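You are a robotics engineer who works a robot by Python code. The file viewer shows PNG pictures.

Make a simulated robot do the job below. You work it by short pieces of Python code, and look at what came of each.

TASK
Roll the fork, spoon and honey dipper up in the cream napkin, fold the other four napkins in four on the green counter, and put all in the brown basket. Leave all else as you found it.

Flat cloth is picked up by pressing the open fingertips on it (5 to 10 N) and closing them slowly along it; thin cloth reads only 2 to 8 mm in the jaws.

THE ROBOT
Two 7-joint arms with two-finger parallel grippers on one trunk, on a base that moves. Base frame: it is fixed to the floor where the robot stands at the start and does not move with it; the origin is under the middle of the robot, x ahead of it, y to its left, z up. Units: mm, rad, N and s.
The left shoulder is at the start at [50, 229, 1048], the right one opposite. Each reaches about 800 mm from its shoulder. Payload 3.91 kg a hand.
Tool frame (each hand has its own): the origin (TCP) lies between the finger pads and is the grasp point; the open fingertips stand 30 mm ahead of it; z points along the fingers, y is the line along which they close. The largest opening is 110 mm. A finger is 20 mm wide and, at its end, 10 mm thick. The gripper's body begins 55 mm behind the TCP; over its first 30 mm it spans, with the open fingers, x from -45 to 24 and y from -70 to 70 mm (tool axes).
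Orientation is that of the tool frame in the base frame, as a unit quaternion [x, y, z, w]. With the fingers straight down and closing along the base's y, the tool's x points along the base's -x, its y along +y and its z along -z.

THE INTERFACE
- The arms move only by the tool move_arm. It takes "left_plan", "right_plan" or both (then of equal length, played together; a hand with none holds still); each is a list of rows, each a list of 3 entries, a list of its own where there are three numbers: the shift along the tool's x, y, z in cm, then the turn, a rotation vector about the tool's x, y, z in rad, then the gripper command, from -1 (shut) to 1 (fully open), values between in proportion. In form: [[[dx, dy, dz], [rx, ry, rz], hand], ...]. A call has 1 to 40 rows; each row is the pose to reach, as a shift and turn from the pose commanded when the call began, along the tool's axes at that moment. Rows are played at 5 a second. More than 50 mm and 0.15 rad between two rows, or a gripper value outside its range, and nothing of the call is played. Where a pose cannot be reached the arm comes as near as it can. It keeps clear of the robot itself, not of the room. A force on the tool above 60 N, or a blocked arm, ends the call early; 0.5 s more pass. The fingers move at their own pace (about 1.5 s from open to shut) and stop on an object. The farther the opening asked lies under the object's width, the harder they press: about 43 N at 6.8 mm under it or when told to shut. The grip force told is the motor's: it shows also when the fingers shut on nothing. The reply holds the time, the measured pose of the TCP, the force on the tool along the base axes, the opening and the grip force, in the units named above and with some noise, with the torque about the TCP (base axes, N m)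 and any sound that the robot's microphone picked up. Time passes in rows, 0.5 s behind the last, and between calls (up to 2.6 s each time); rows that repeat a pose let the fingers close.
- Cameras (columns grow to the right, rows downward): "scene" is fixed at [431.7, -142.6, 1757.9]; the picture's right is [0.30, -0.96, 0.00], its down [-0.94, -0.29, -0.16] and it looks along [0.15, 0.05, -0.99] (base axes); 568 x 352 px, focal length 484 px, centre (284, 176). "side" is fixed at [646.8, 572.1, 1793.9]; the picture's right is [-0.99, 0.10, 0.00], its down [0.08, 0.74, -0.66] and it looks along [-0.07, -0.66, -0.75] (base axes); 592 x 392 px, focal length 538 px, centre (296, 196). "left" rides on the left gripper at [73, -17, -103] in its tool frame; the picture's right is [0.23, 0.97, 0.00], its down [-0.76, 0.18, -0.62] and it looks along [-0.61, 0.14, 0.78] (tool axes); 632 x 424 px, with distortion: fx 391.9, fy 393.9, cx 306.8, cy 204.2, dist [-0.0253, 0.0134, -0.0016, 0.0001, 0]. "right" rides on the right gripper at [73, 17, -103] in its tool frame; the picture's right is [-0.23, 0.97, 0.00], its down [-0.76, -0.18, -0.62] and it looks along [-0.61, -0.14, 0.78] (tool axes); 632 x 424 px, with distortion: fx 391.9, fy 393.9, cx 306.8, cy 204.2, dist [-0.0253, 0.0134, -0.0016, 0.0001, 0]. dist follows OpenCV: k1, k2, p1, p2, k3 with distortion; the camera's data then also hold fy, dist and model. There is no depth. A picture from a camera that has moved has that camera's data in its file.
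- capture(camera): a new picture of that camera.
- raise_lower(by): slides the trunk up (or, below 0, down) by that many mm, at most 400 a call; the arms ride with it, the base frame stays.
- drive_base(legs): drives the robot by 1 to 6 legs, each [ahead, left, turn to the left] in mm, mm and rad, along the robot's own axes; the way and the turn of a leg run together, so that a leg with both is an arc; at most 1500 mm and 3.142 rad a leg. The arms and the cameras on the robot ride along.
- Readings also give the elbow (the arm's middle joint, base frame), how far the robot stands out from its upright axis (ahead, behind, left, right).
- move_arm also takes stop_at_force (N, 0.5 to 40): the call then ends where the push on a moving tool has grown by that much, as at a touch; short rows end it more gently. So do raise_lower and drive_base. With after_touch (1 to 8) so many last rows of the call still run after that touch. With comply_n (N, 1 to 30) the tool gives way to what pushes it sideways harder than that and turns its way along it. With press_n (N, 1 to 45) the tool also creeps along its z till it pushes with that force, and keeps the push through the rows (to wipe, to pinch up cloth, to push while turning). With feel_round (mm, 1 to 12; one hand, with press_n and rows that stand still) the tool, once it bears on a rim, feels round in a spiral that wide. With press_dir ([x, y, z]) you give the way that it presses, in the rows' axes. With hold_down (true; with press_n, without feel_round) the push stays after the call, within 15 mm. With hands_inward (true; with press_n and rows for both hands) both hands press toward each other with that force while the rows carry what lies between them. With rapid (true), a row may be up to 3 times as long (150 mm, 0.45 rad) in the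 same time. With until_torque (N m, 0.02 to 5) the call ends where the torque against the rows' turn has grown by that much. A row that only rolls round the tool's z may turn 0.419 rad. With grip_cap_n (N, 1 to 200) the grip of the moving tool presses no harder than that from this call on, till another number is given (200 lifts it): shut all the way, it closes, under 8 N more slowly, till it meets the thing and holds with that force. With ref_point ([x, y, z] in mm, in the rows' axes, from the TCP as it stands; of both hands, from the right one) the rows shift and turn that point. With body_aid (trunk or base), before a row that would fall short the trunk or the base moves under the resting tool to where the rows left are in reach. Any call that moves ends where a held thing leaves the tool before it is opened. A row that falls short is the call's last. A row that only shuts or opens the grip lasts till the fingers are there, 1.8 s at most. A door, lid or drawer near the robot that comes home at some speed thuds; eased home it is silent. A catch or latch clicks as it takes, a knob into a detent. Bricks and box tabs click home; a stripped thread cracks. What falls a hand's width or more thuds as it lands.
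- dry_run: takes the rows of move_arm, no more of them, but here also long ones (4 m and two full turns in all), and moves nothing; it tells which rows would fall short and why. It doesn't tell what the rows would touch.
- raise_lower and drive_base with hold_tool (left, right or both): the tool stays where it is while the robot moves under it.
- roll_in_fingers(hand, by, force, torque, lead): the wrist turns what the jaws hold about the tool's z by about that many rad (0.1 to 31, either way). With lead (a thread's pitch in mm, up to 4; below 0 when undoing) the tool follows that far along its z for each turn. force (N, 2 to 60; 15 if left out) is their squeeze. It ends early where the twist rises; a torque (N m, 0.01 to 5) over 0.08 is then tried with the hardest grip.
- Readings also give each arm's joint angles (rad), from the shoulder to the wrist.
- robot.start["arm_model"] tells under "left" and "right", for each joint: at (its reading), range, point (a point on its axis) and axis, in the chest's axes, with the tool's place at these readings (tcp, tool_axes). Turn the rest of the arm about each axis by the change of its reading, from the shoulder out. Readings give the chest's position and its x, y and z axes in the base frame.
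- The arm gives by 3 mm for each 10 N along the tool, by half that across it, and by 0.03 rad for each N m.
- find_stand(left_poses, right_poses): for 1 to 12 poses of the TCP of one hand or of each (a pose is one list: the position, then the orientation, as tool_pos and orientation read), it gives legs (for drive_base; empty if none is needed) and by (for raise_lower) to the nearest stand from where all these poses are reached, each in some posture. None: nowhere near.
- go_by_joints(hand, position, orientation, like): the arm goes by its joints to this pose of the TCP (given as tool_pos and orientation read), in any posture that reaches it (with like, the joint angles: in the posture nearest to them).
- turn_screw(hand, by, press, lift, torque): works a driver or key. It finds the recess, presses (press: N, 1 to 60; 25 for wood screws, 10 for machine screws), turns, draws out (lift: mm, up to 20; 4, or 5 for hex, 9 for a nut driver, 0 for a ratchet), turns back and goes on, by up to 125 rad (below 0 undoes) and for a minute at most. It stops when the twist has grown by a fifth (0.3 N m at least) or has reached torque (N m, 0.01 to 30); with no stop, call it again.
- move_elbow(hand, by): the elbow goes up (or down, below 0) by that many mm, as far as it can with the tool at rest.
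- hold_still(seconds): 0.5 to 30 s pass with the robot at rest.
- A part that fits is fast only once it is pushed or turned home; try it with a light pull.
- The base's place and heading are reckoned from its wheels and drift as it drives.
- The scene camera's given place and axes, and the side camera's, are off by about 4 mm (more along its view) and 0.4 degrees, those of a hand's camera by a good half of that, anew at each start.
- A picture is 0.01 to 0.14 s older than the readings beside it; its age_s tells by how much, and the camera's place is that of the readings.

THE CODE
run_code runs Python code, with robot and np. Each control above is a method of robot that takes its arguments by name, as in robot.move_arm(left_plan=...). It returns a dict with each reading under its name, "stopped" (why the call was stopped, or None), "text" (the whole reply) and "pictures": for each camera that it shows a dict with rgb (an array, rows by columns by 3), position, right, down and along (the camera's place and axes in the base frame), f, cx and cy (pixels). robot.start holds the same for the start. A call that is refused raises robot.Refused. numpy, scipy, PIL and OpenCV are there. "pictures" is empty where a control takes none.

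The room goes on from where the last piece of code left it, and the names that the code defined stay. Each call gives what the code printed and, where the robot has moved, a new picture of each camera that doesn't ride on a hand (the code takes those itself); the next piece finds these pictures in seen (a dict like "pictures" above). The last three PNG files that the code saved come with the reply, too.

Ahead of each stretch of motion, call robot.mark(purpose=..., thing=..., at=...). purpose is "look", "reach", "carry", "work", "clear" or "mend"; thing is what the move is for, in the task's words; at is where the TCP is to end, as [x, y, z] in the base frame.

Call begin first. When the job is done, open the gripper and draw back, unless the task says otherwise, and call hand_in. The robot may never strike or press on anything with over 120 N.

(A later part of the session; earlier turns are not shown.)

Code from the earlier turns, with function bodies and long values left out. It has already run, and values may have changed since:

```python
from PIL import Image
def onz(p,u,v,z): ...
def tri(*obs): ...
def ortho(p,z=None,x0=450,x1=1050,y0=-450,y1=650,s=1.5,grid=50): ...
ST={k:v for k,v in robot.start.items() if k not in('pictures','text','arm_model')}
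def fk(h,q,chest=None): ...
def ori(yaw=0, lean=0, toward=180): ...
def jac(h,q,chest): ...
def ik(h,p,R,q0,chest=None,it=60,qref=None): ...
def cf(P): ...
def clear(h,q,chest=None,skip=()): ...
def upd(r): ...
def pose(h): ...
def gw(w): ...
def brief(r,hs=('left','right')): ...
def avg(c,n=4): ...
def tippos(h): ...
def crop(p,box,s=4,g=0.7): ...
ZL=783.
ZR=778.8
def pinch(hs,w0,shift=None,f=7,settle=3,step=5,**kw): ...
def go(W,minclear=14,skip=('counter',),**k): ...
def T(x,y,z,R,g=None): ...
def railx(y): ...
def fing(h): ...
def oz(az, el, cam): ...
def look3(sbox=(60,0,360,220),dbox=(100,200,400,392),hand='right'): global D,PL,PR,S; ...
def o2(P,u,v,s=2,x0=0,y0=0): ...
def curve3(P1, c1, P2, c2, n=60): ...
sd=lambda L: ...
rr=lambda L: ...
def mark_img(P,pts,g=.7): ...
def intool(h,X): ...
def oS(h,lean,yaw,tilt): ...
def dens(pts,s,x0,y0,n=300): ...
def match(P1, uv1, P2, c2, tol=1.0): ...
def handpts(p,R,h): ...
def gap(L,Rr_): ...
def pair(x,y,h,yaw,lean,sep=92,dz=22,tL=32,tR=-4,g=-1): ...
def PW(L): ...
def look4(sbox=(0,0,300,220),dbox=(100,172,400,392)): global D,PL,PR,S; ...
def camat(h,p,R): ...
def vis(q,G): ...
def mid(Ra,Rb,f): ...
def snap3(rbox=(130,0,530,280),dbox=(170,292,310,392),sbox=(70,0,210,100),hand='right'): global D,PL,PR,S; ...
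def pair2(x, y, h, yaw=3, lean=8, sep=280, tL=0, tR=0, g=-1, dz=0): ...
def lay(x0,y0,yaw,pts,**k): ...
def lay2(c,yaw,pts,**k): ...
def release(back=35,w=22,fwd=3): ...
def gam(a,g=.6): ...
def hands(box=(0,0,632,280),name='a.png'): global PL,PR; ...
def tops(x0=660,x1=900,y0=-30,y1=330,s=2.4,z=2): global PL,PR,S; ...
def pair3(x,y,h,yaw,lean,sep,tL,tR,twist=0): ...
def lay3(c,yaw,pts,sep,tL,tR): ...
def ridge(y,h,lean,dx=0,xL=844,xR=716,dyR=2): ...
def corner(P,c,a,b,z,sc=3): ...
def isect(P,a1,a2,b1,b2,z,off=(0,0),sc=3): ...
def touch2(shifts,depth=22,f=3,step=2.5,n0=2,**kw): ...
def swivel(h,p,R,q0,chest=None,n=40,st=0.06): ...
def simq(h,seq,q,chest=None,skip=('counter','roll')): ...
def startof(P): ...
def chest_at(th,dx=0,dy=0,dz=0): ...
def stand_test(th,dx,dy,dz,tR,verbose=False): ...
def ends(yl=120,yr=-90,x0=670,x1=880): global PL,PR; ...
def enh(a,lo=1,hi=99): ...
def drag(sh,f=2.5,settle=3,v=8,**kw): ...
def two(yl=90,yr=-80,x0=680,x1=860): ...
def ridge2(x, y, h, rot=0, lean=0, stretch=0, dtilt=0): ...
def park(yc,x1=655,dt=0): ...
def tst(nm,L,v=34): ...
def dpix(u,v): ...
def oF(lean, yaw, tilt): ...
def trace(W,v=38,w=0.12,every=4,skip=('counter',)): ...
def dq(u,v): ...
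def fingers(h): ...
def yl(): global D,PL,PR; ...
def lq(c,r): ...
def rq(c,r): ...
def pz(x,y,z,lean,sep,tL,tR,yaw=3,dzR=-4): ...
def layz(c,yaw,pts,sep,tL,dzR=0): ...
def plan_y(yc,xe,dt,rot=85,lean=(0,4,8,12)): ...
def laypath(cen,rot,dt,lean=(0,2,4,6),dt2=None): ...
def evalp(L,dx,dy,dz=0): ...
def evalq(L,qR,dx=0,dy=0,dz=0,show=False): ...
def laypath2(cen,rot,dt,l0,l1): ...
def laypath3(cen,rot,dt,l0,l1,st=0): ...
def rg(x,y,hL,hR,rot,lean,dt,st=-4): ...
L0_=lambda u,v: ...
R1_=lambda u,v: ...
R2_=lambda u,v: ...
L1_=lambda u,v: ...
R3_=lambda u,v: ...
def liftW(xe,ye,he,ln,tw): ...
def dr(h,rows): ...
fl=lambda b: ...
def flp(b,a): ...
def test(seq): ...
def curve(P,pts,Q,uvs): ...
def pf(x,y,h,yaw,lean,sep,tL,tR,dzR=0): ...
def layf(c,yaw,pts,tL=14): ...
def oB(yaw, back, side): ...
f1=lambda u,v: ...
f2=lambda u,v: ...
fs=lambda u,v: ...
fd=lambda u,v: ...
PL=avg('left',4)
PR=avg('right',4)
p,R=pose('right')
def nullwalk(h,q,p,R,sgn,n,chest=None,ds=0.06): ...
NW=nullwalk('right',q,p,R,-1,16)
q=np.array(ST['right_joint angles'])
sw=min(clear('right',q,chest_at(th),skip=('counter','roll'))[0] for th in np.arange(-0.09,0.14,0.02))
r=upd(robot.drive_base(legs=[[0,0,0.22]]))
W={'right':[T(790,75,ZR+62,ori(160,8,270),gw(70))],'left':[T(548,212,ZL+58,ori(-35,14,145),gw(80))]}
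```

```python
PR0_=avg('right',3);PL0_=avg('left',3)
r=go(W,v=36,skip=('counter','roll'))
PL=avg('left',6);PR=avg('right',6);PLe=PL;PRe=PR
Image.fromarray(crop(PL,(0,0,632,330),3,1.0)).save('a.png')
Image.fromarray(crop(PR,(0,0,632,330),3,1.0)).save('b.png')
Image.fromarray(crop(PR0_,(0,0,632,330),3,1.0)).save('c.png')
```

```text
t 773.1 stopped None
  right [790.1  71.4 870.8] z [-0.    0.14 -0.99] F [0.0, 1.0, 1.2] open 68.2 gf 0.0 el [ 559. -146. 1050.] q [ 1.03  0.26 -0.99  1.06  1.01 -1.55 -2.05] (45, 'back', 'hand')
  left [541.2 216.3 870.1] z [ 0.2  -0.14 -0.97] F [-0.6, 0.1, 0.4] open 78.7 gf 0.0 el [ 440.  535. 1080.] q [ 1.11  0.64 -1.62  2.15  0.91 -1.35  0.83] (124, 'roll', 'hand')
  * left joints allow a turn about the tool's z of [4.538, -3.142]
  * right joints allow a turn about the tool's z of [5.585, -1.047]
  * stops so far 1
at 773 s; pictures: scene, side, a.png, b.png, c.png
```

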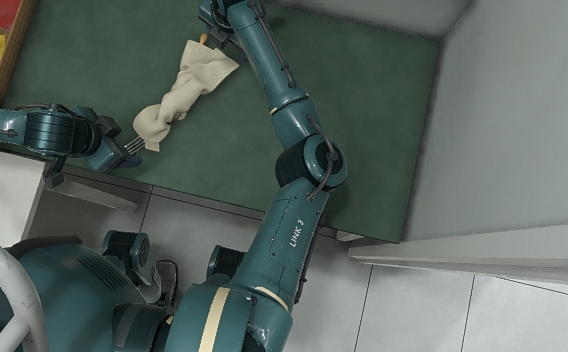

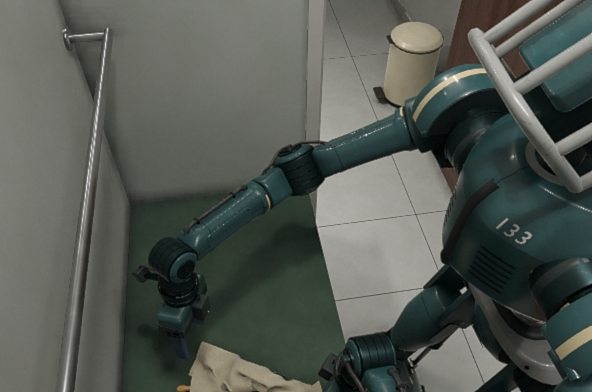

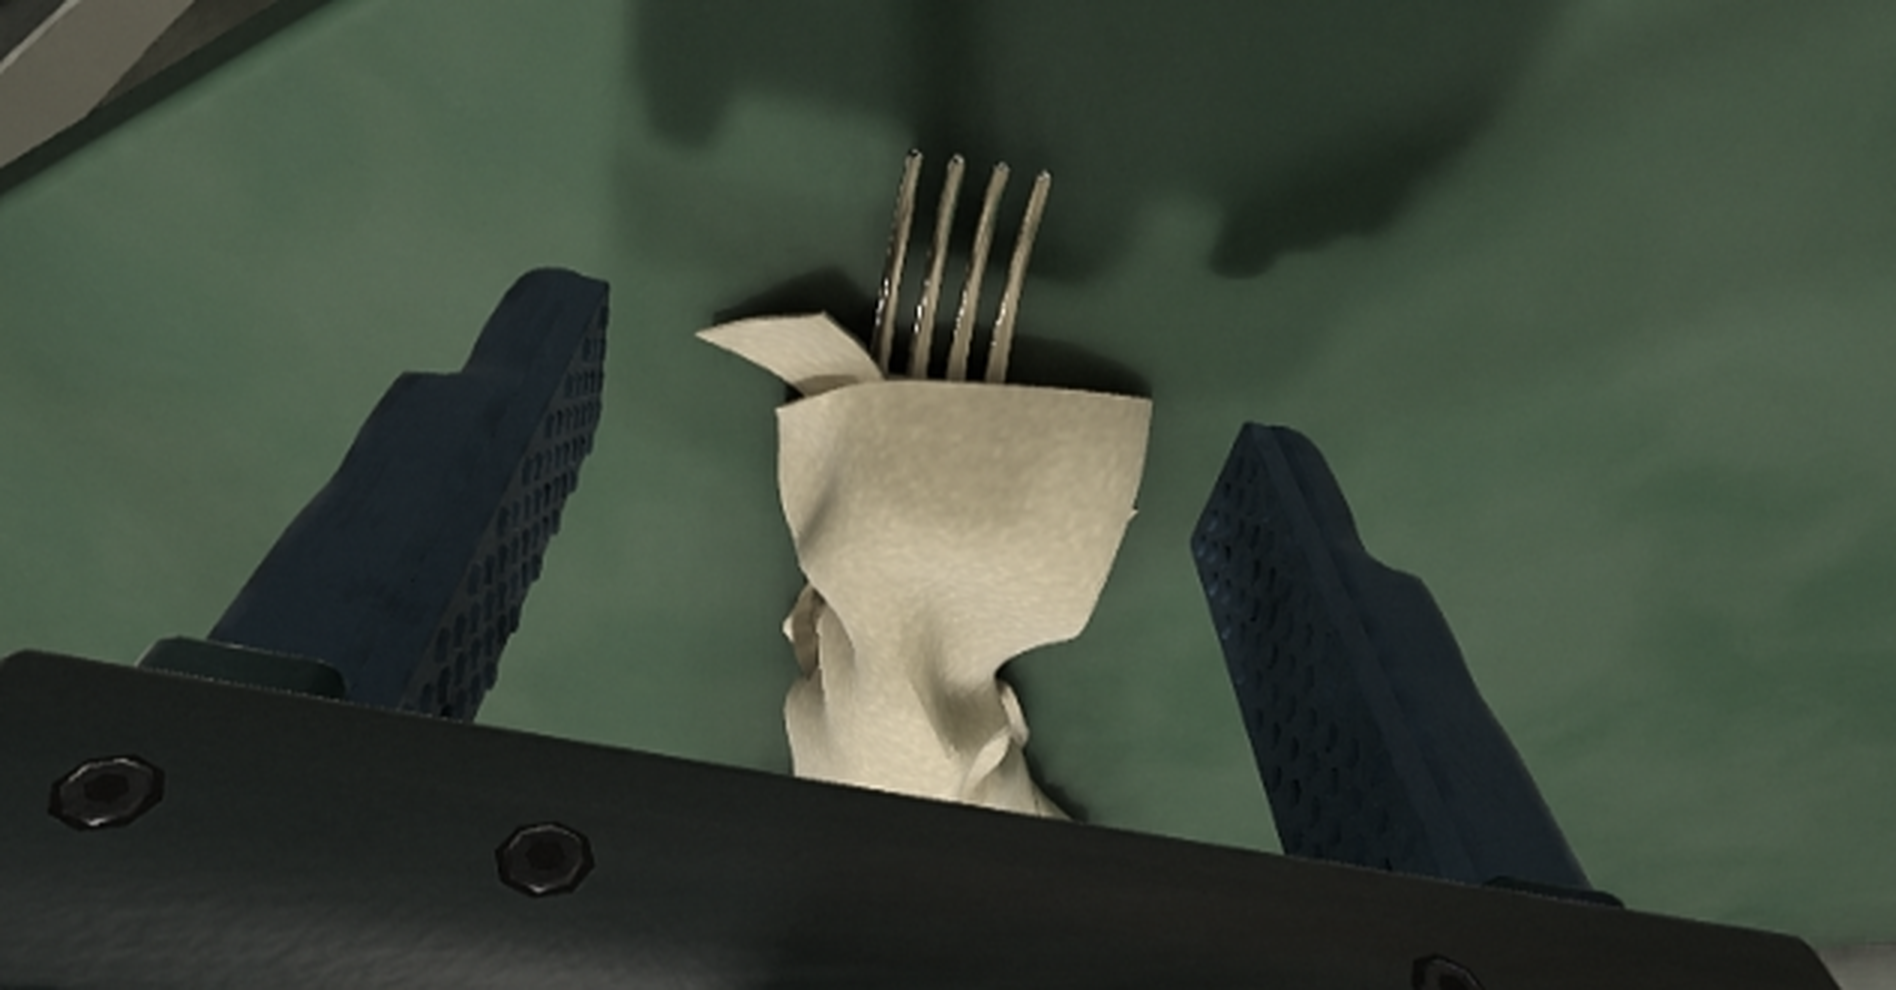

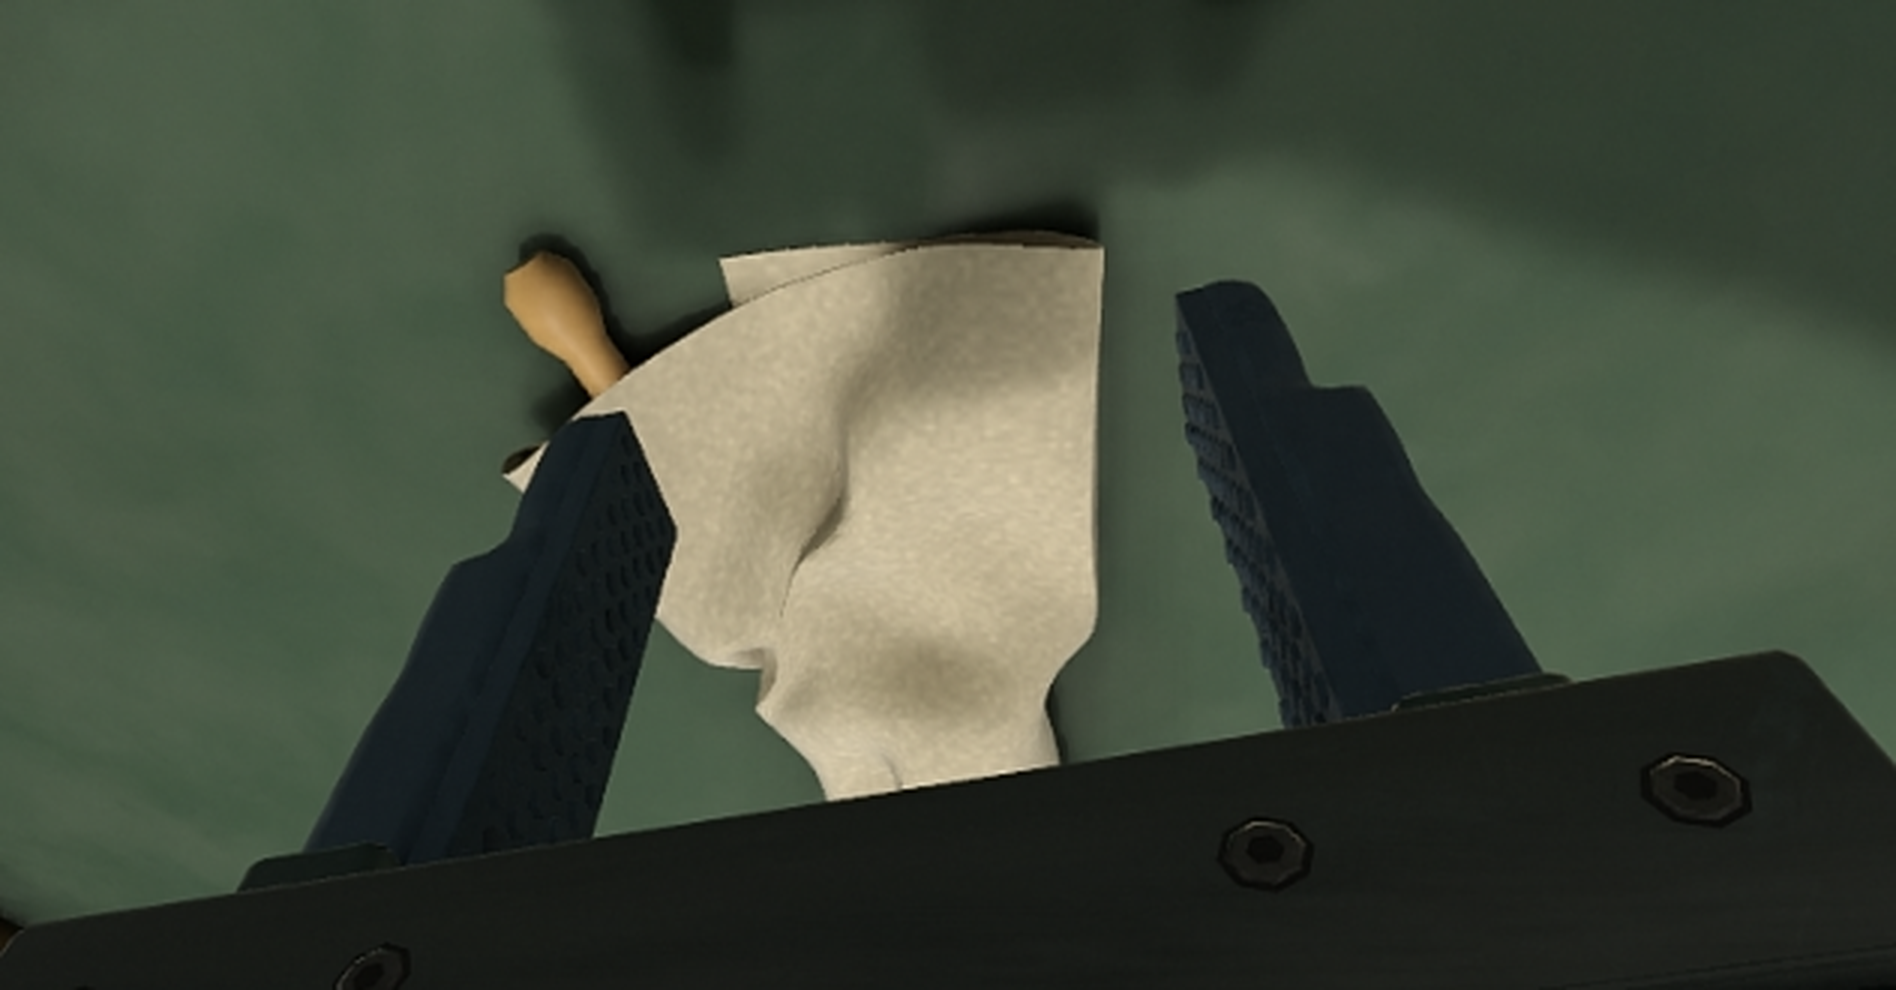

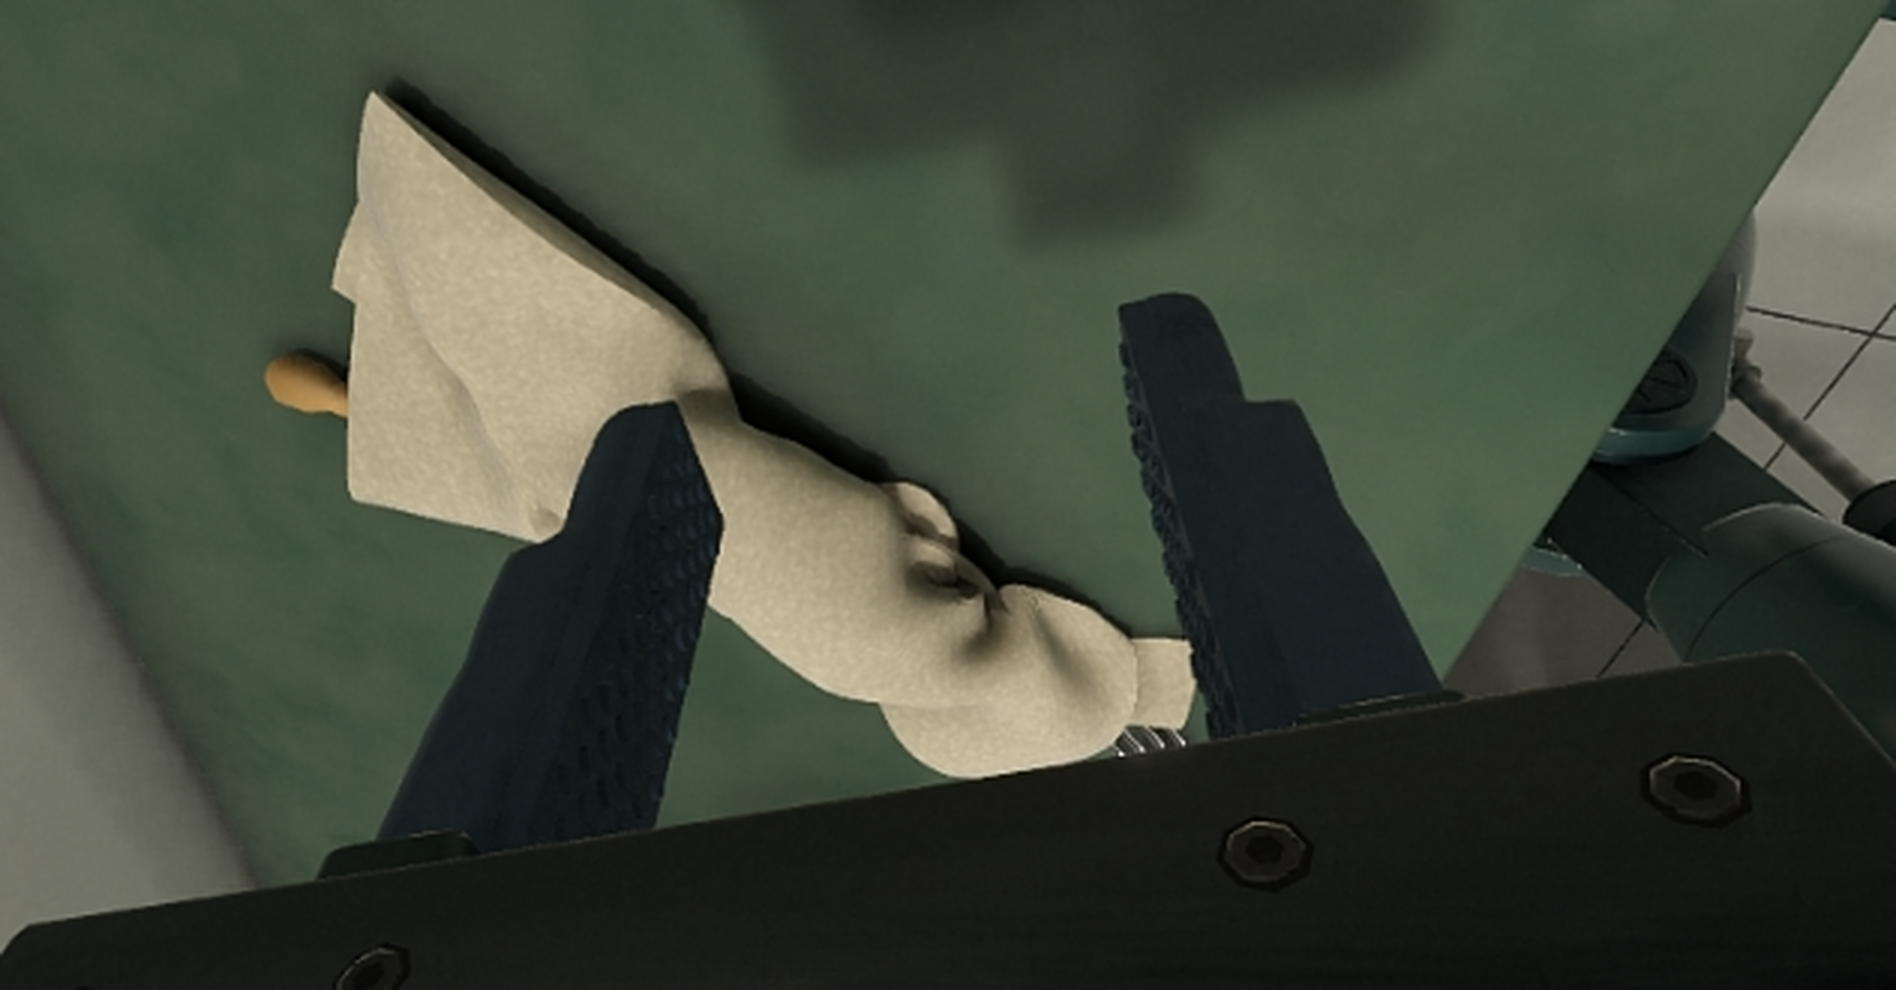

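```python
for n,(u,v) in dict(foldend=(1103,247),foldmid=(1097,450),foldin=(1097,620),T1=(720,258),hem=(900,252),knob=(530,265),G=(502,470)).items():
    print(n,onz(PRe,u/3-.5,v/3-.5,ZR+2).round(1),onz(PRe,u/3-.5,v/3-.5,ZR+10).round(1))
f3=lambda P,u,v:(P,u/3-.5,v/3-.5)
print(tri(f3(PRe,1103,247),f3(PR0_,373,92)),tri(f3(PRe,720,258),f3(PR0_,332,287)))
Image.fromarray(gam(ortho(PRe,ZR+6,680,850,20,220,5,10),1.0)).save('a.png')
```

```text
foldend [775.1  56.7 780.8] [778.5  55.  788.8]
foldmid [740.   76.3 780.8] [744.9  73.7 788.8]
foldin [701.6  96.3 780.8] [708.2  92.9 788.8]
T1 [806.4 114.3 780.8] [808.4 110.1 788.8]
hem [791.5  86.5 780.8] [794.1  83.5 788.8]
knob [823.  145.2 780.8] [824.3 139.6 788.8]
G [793.9 184.3 780.8] [796.5 177.  788.8]
(array([777.8,  54.7, 786.3]), [0.9, 0.9]) (array([805.4, 116.1, 775.5]), [0.9, 0.9])
at 773 s; pictures: a.png
```

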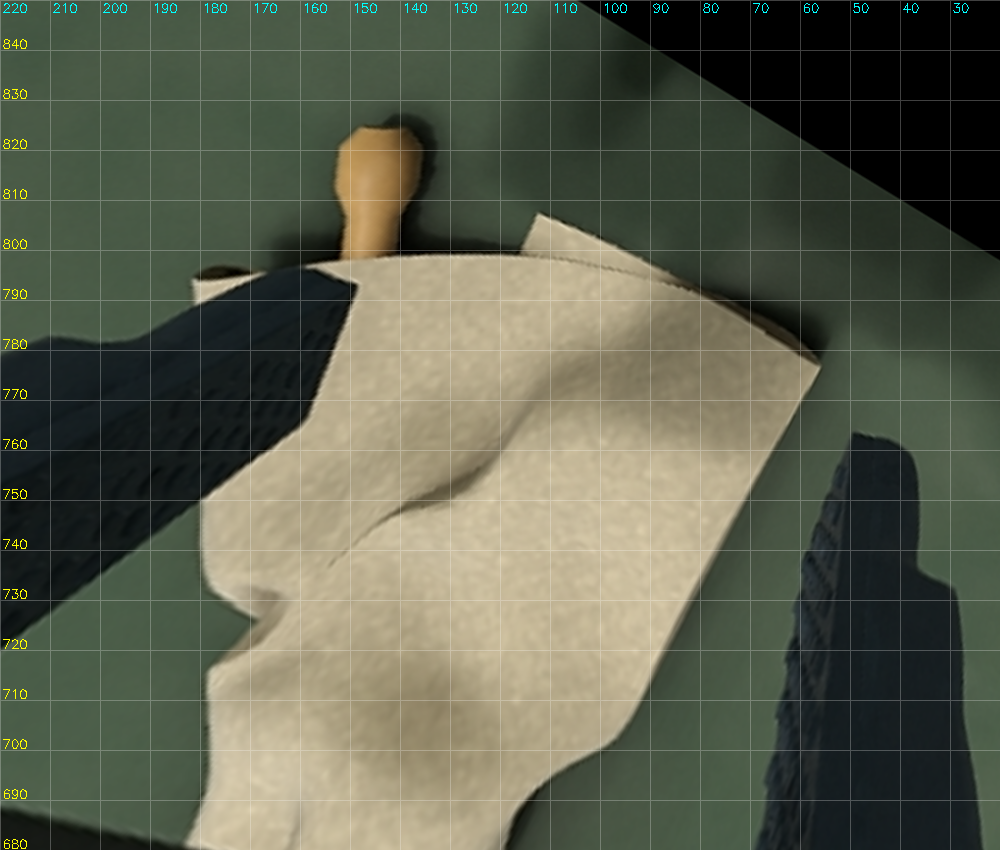

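```python
RF=ori(152,5,242)
robot.mark(purpose='mend',thing='cream napkin',at=[774,80,809])
W={'right':[T(770,72,ZR+20,RF,gw(38))],'left':[T(570,330,ZL+75,oB(22,8,-4),gw(90))]}
r=go(W,v=30,skip=('counter','roll'),quiet=True)
r=touch2({'right':[0,0]},depth=26,step=3)
r=pinch(['right'],38,shift=[5,9.5,0],f=5,settle=2,step=5)
PR=avg('right',3);PL=avg('left',3)
Image.fromarray(np.hstack([crop(PL,(0,0,632,424),1,0.9),crop(PR,(0,0,632,424),1,0.9)])).save('a.png')
WU=[T(772,84,ZR+30,ori(150,5,242),-1),T(745,112,ZR+100,ori(138,8,250),-1),T(705,140,ZR+170,ori(120,12,260),-1),T(675,155,ZR+230,ori(105,16,265),-1),T(660,150,ZR+300,ori(95,25,265),-1),T(655,130,ZR+390,ori(92,40,265),-1)]
trace({'right':WU},skip=('counter','roll'),v=25)
```

```text
t 777.1 stopped stopped in row 9 (right hand): the force on the tool changed by as much as was asked; the commanded pose now lies on the row's line, as far along as the tool got
  right [768.6  69.9 809.2] z [ 0.04  0.08 -1.  ] F [0.1, 1.0, 1.2] open 39.7 gf 0.1 el [ 540. -148. 1020.] q [ 0.92  0.26 -1.03  1.1   0.9  -1.46 -1.86] (46, 'roll', 'hand')
  * right joints allow a turn about the tool's z of [5.411, -1.222]
  * stops so far 1
  * stopped in row 9 (right hand) the force on the tool changed by as much as was asked; the commanded pose now lies on the row's line, as far along as the tool got
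  tips [array([769.8,  72.3, 779.3])]
t 779.5 stopped None
  right [774.1  79.3 807.8] z [ 0.04  0.08 -1.  ] F [-1.1, 0.0, 3.8] open 13.0 gf 43.0 el [ 543. -135. 1023.] q [ 0.93  0.23 -1.04  1.04  0.89 -1.44 -1.87] (45, 'roll', 'hand')
  * left_mean force [-0.45, -0.13, 0.39]
  * right_mean force [-1.48, -1.19, 4.75]
  * right joints allow a turn about the tool's z of [5.411, -1.222]
  * stops so far 1
  tips [array([775.4,  81.6, 777.9])]
    right 3 0 [ 0.97  0.26 -0.97  1.29  0.92 -1.63 -1.57] [ 549. -147. 1033.] (92, 'back', 'hand')
    right 7 0 [ 0.97  0.23 -0.84  1.53  0.96 -1.83 -1.08] [ 551. -137. 1035.] (147, 'rail', 'fore')
    right 11 0 [ 1.    0.17 -0.7   1.71  1.05 -1.99 -0.58] [ 558. -120. 1044.] (145, 'rail', 'hand')
    right 15 0 [ 1.07  0.21 -0.51  1.83  1.25 -1.99 -0.32] [ 568. -135. 1066.] (131, 'rail', 'hand')
    right 18 0 [ 1.1   0.22 -0.37  1.86  1.33 -1.98 -0.27] [ 572. -140. 1075.] (129, 'rail', 'hand')
  worst (69, 'back', 'hand', 0)
every row is in reach
at 779 s; pictures: scene, side, a.png
```

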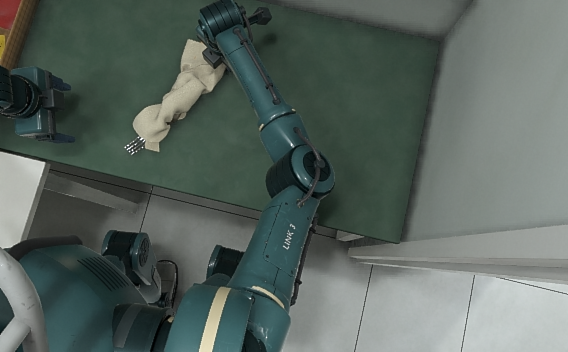

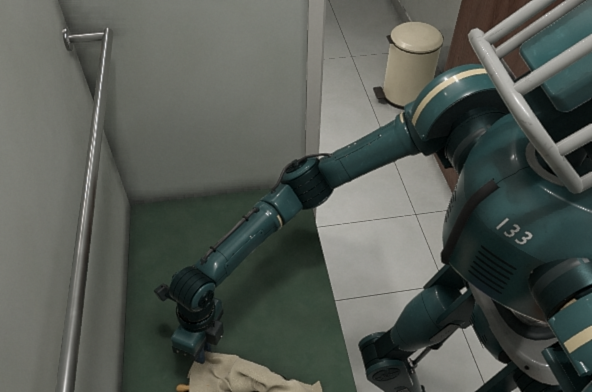

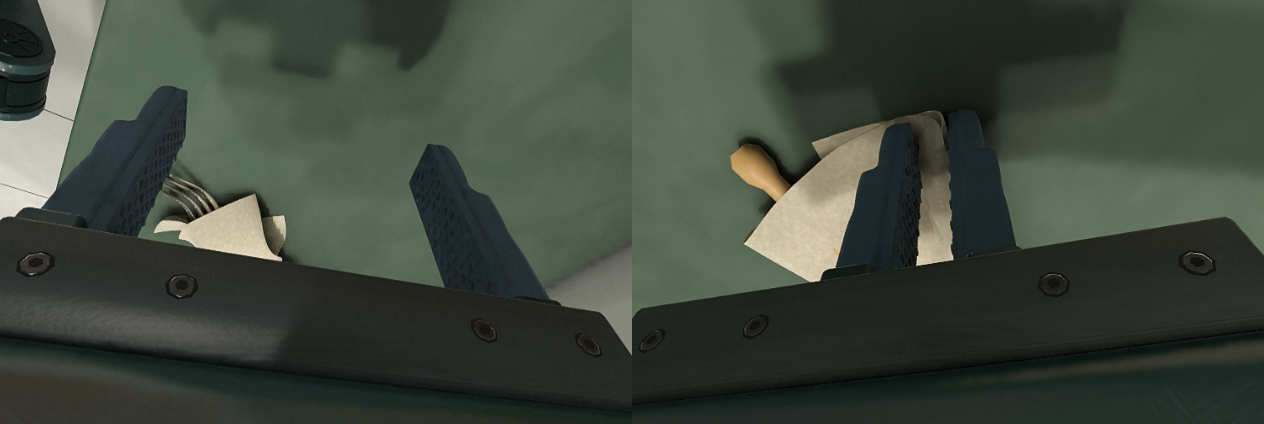

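```python
robot.mark(purpose='mend',thing='cream napkin',at=[775,82,880])
r=go({'right':[T(772,78,ZR+35,ori(152,3,242),-1),T(764,72,ZR+78,ori(152,6,170),-1)]},v=14,skip=('counter','roll'))
PR=avg('right',3);PL=avg('left',3);PS=avg('scene',4);PD=avg('side',4)
Image.fromarray(np.hstack([crop(PL,(0,0,632,424),1,0.9),crop(PR,(0,0,632,424),1,0.9)])).save('a.png')
Image.fromarray(crop(PS,(110,0,280,170),6,0.9)).save('b.png')
Image.fromarray(crop(PD,(130,272,350,392),6,0.8)).save('c.png')
```

```text
t 781.4 stopped None
  right [760.2  71.8 885.7] z [ 0.11 -0.01 -0.99] F [0.2, 0.8, 0.3] open 2.2 gf 43.6 el [ 553. -159. 1042.] q [ 1.    0.31 -1.04  1.32  0.86 -1.66 -1.72] (88, 'back', 'hand')
  * right joints allow a turn about the tool's z of [5.236, -1.396]
  * stops so far 1
at 781 s; pictures: scene, side, a.png, b.png, c.png
```

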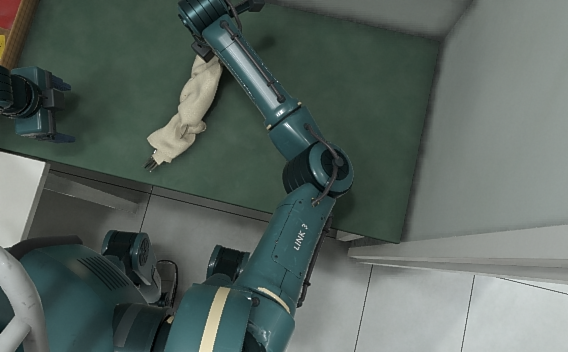

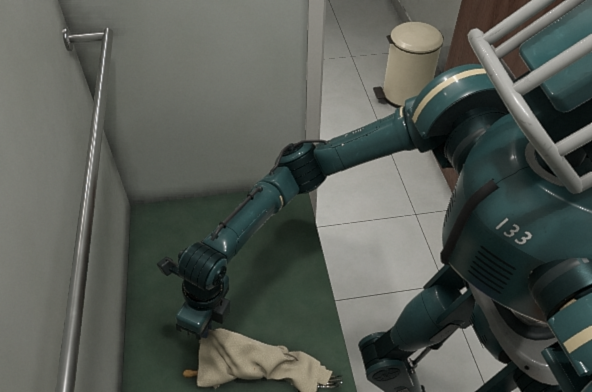

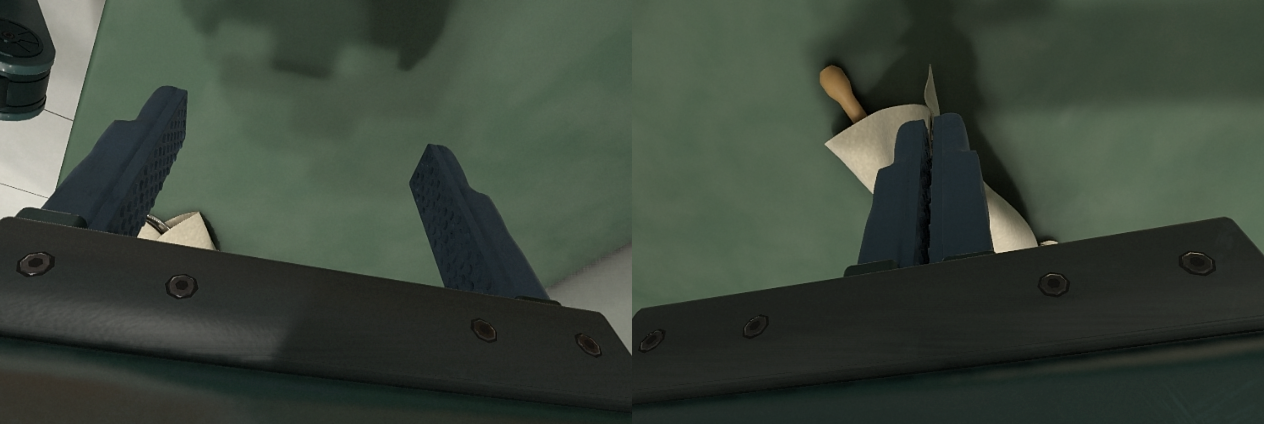

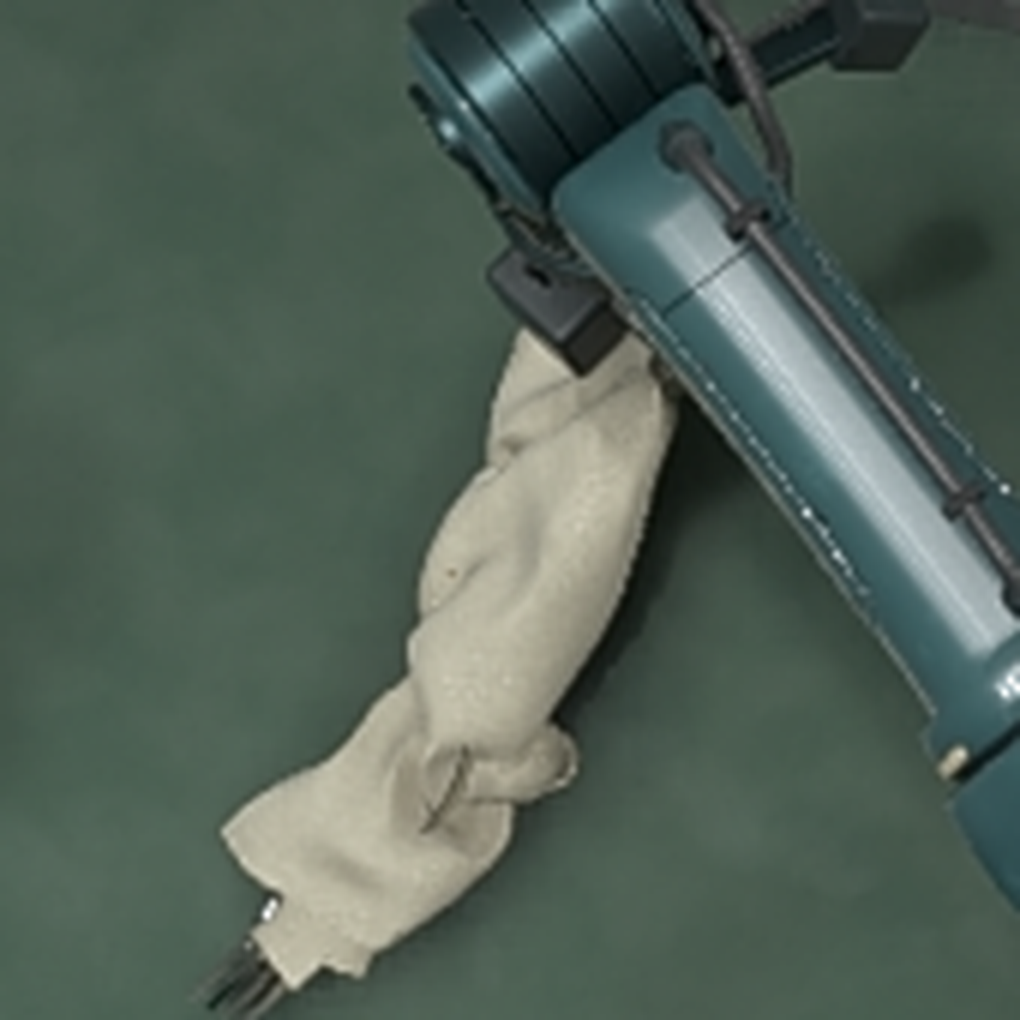

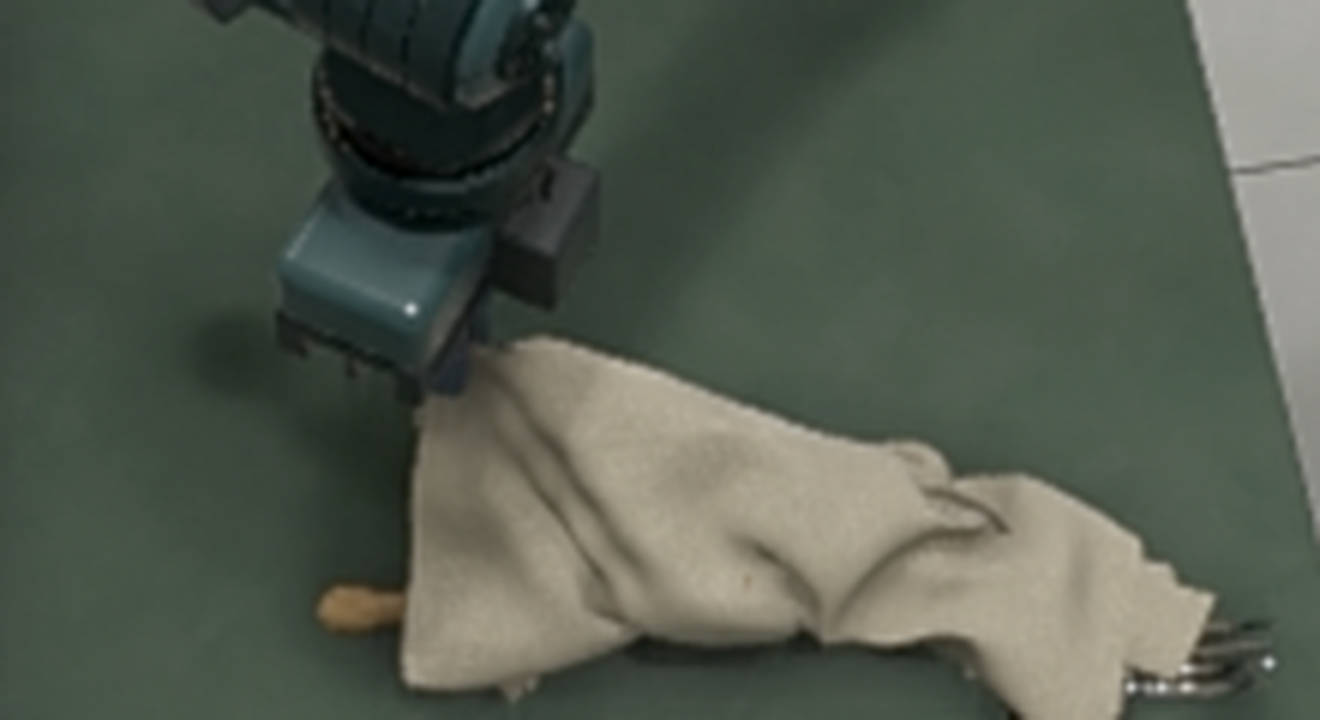

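```python
WU=[T(800,90,ZR+80,ori(152,8,180),-1),T(790,130,ZR+110,ori(145,10,200),-1),T(745,165,ZR+160,ori(130,12,230),-1),T(705,175,ZR+205,ori(115,15,255),-1)]
trace({'right':WU},skip=('counter','roll'),v=18)
r=go({'right':WU},v=18,skip=('counter','roll'),hold=2)
PR=avg('right',3);PL=avg('left',3);PS=avg('scene',4);PD=avg('side',4)
Image.fromarray(np.hstack([crop(PL,(0,0,632,424),1,0.9),crop(PR,(0,0,632,424),1,0.9)])).save('a.png')
Image.fromarray(crop(PS,(100,0,270,180),6,0.9)).save('b.png')
Image.fromarray(crop(PD,(130,242,350,392),6,0.8)).save('c.png')
```

```text
right 3 0 [ 1.07  0.19 -1.03  1.13  0.84 -1.59 -1.72] [ 564. -121. 1057.] (60, 'back', 'hand')
    right 7 0 [ 1.06  0.14 -0.95  1.28  0.85 -1.69 -1.39] [ 564. -107. 1057.] (96, 'back', 'hand')
    right 11 0 [ 1.03  0.12 -0.82  1.48  0.9  -1.84 -1.  ] [ 559. -104. 1047.] (131, 'rail', 'fore')
    right 13 0 [ 1.01  0.12 -0.78  1.54  0.92 -1.89 -0.89] [ 558. -103. 1044.] (133, 'rail', 'fore')
  worst (56, 'back', 'hand', 2)
every row is in reach
t 784.7 stopped None
  right [ 703.7  167.8 1012.8] z [ 0.06  0.25 -0.97] F [0.2, 1.4, 0.4] open 2.2 gf 43.0 el [ 568. -119. 1064.] q [ 1.09  0.18 -0.89  1.53  1.04 -1.81 -0.83] (131, 'rail', 'fore')
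  * left_mean force [-0.41, -0.13, 0.41]
  * right_mean force [0.07, 1.37, 0.57]
  * right joints allow a turn about the tool's z of [4.014, -2.269]
  * stops so far 1
at 786 s; pictures: scene, side, a.png, b.png, c.png
```

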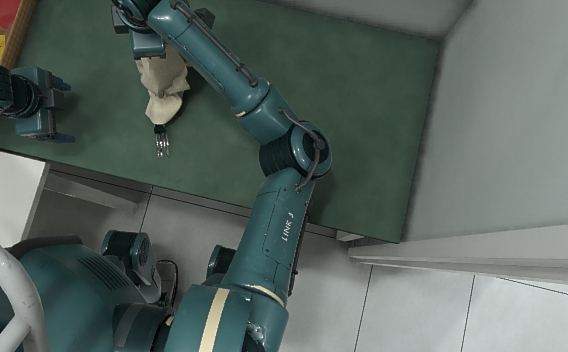

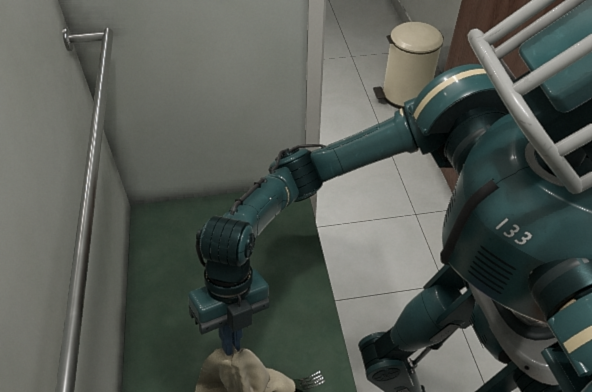

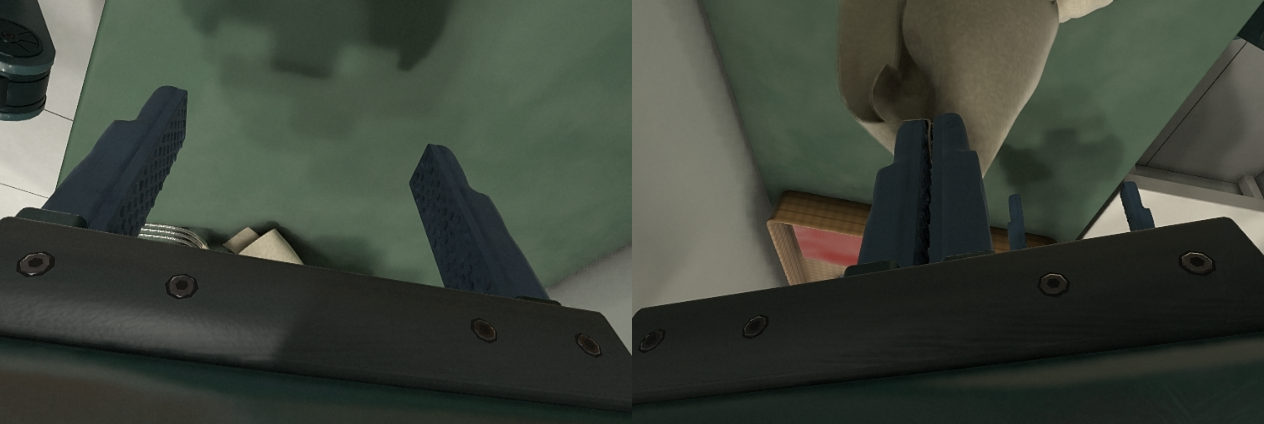

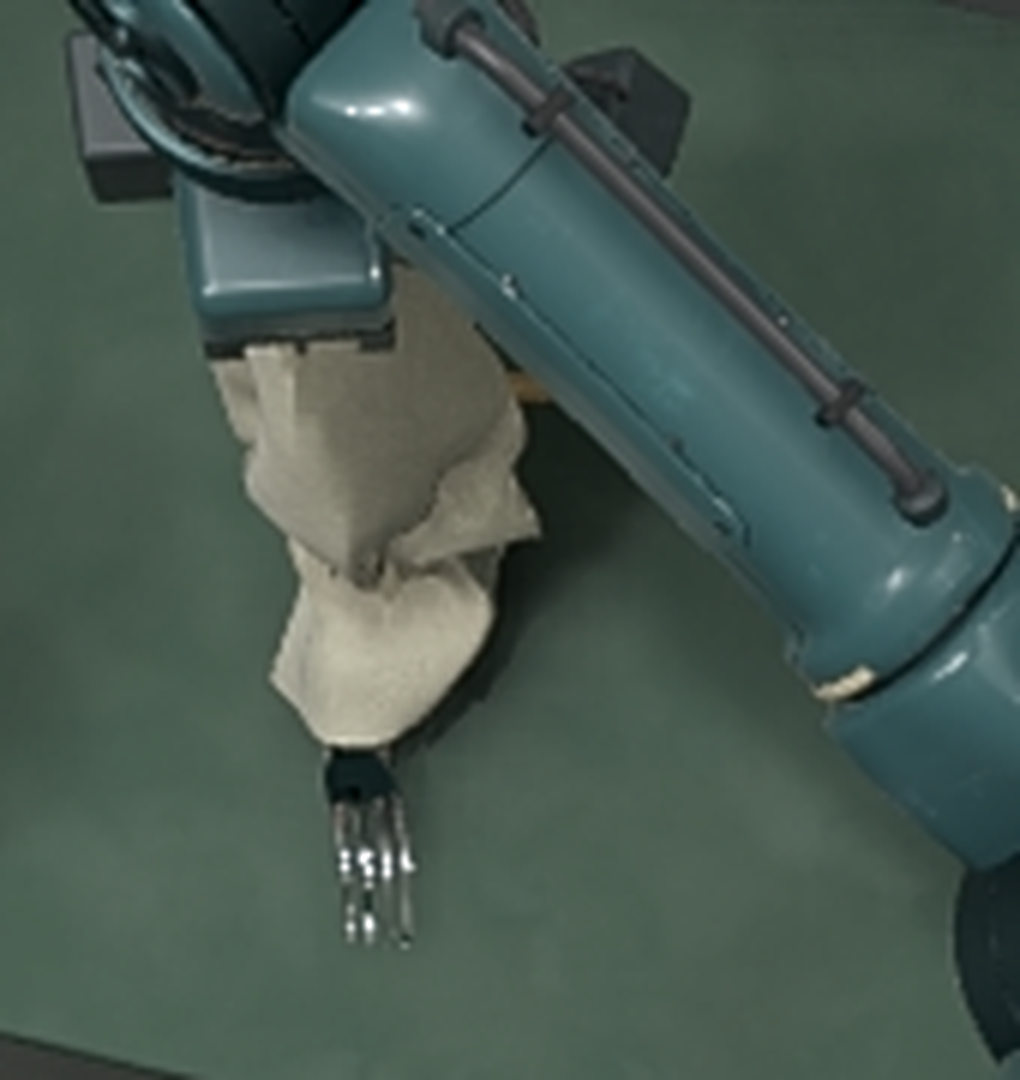

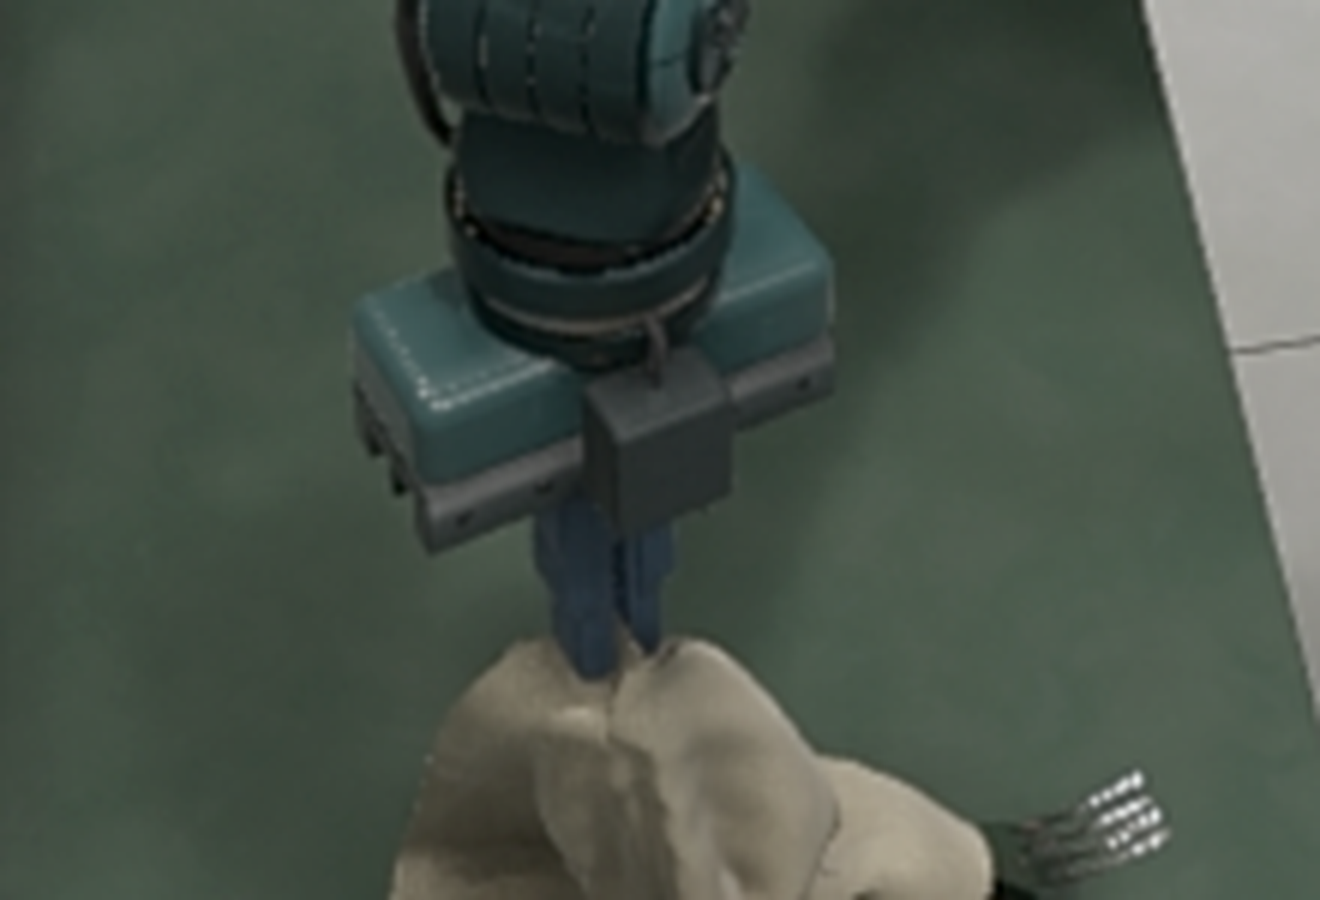

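```python
RLk=oB(22,0,-36)
W={'left':[T(590,275,ZL+70,RLk,gw(105))]}
trace(W,skip=('counter','roll'))
robot.mark(purpose='look',thing='spoon in the cream napkin',at=[float(v) for v in W['left'][0][0].round()])
r=go(W,v=30,skip=('counter','roll'))
PL=avg('left',6);PR=avg('right',4)
Image.fromarray(crop(PL,(0,0,632,330),3,0.8)).save('a.png')
Image.fromarray(crop(PR,(130,0,530,250),4,0.7)).save('b.png')
```

```text
left 3 0 [ 1.2   0.96 -1.6   1.96  1.49 -1.   -0.37] [ 378.  603. 1126.] (93, 'basket', 'hand')
    left 6 0 [ 1.12  0.95 -1.54  1.84  1.76 -0.92 -0.63] [ 376.  600. 1111.] (82, 'basket', 'hand')
  worst (82, 'basket', 'hand', 6)
every row is in reach
t 787.6 stopped None
  left [591.1 292.3 877.5] z [-0.   -0.59 -0.81] F [-0.6, 0.3, 0.6] open 105.4 gf 0.1 el [ 376.  599. 1108.] q [ 1.1   0.94 -1.52  1.83  1.75 -0.93 -0.62] (83, 'basket', 'hand')
  * left joints allow a turn about the tool's z of [2.269, -3.665]
  * stops so far 1
at 788 s; pictures: scene, side, a.png, b.png
```

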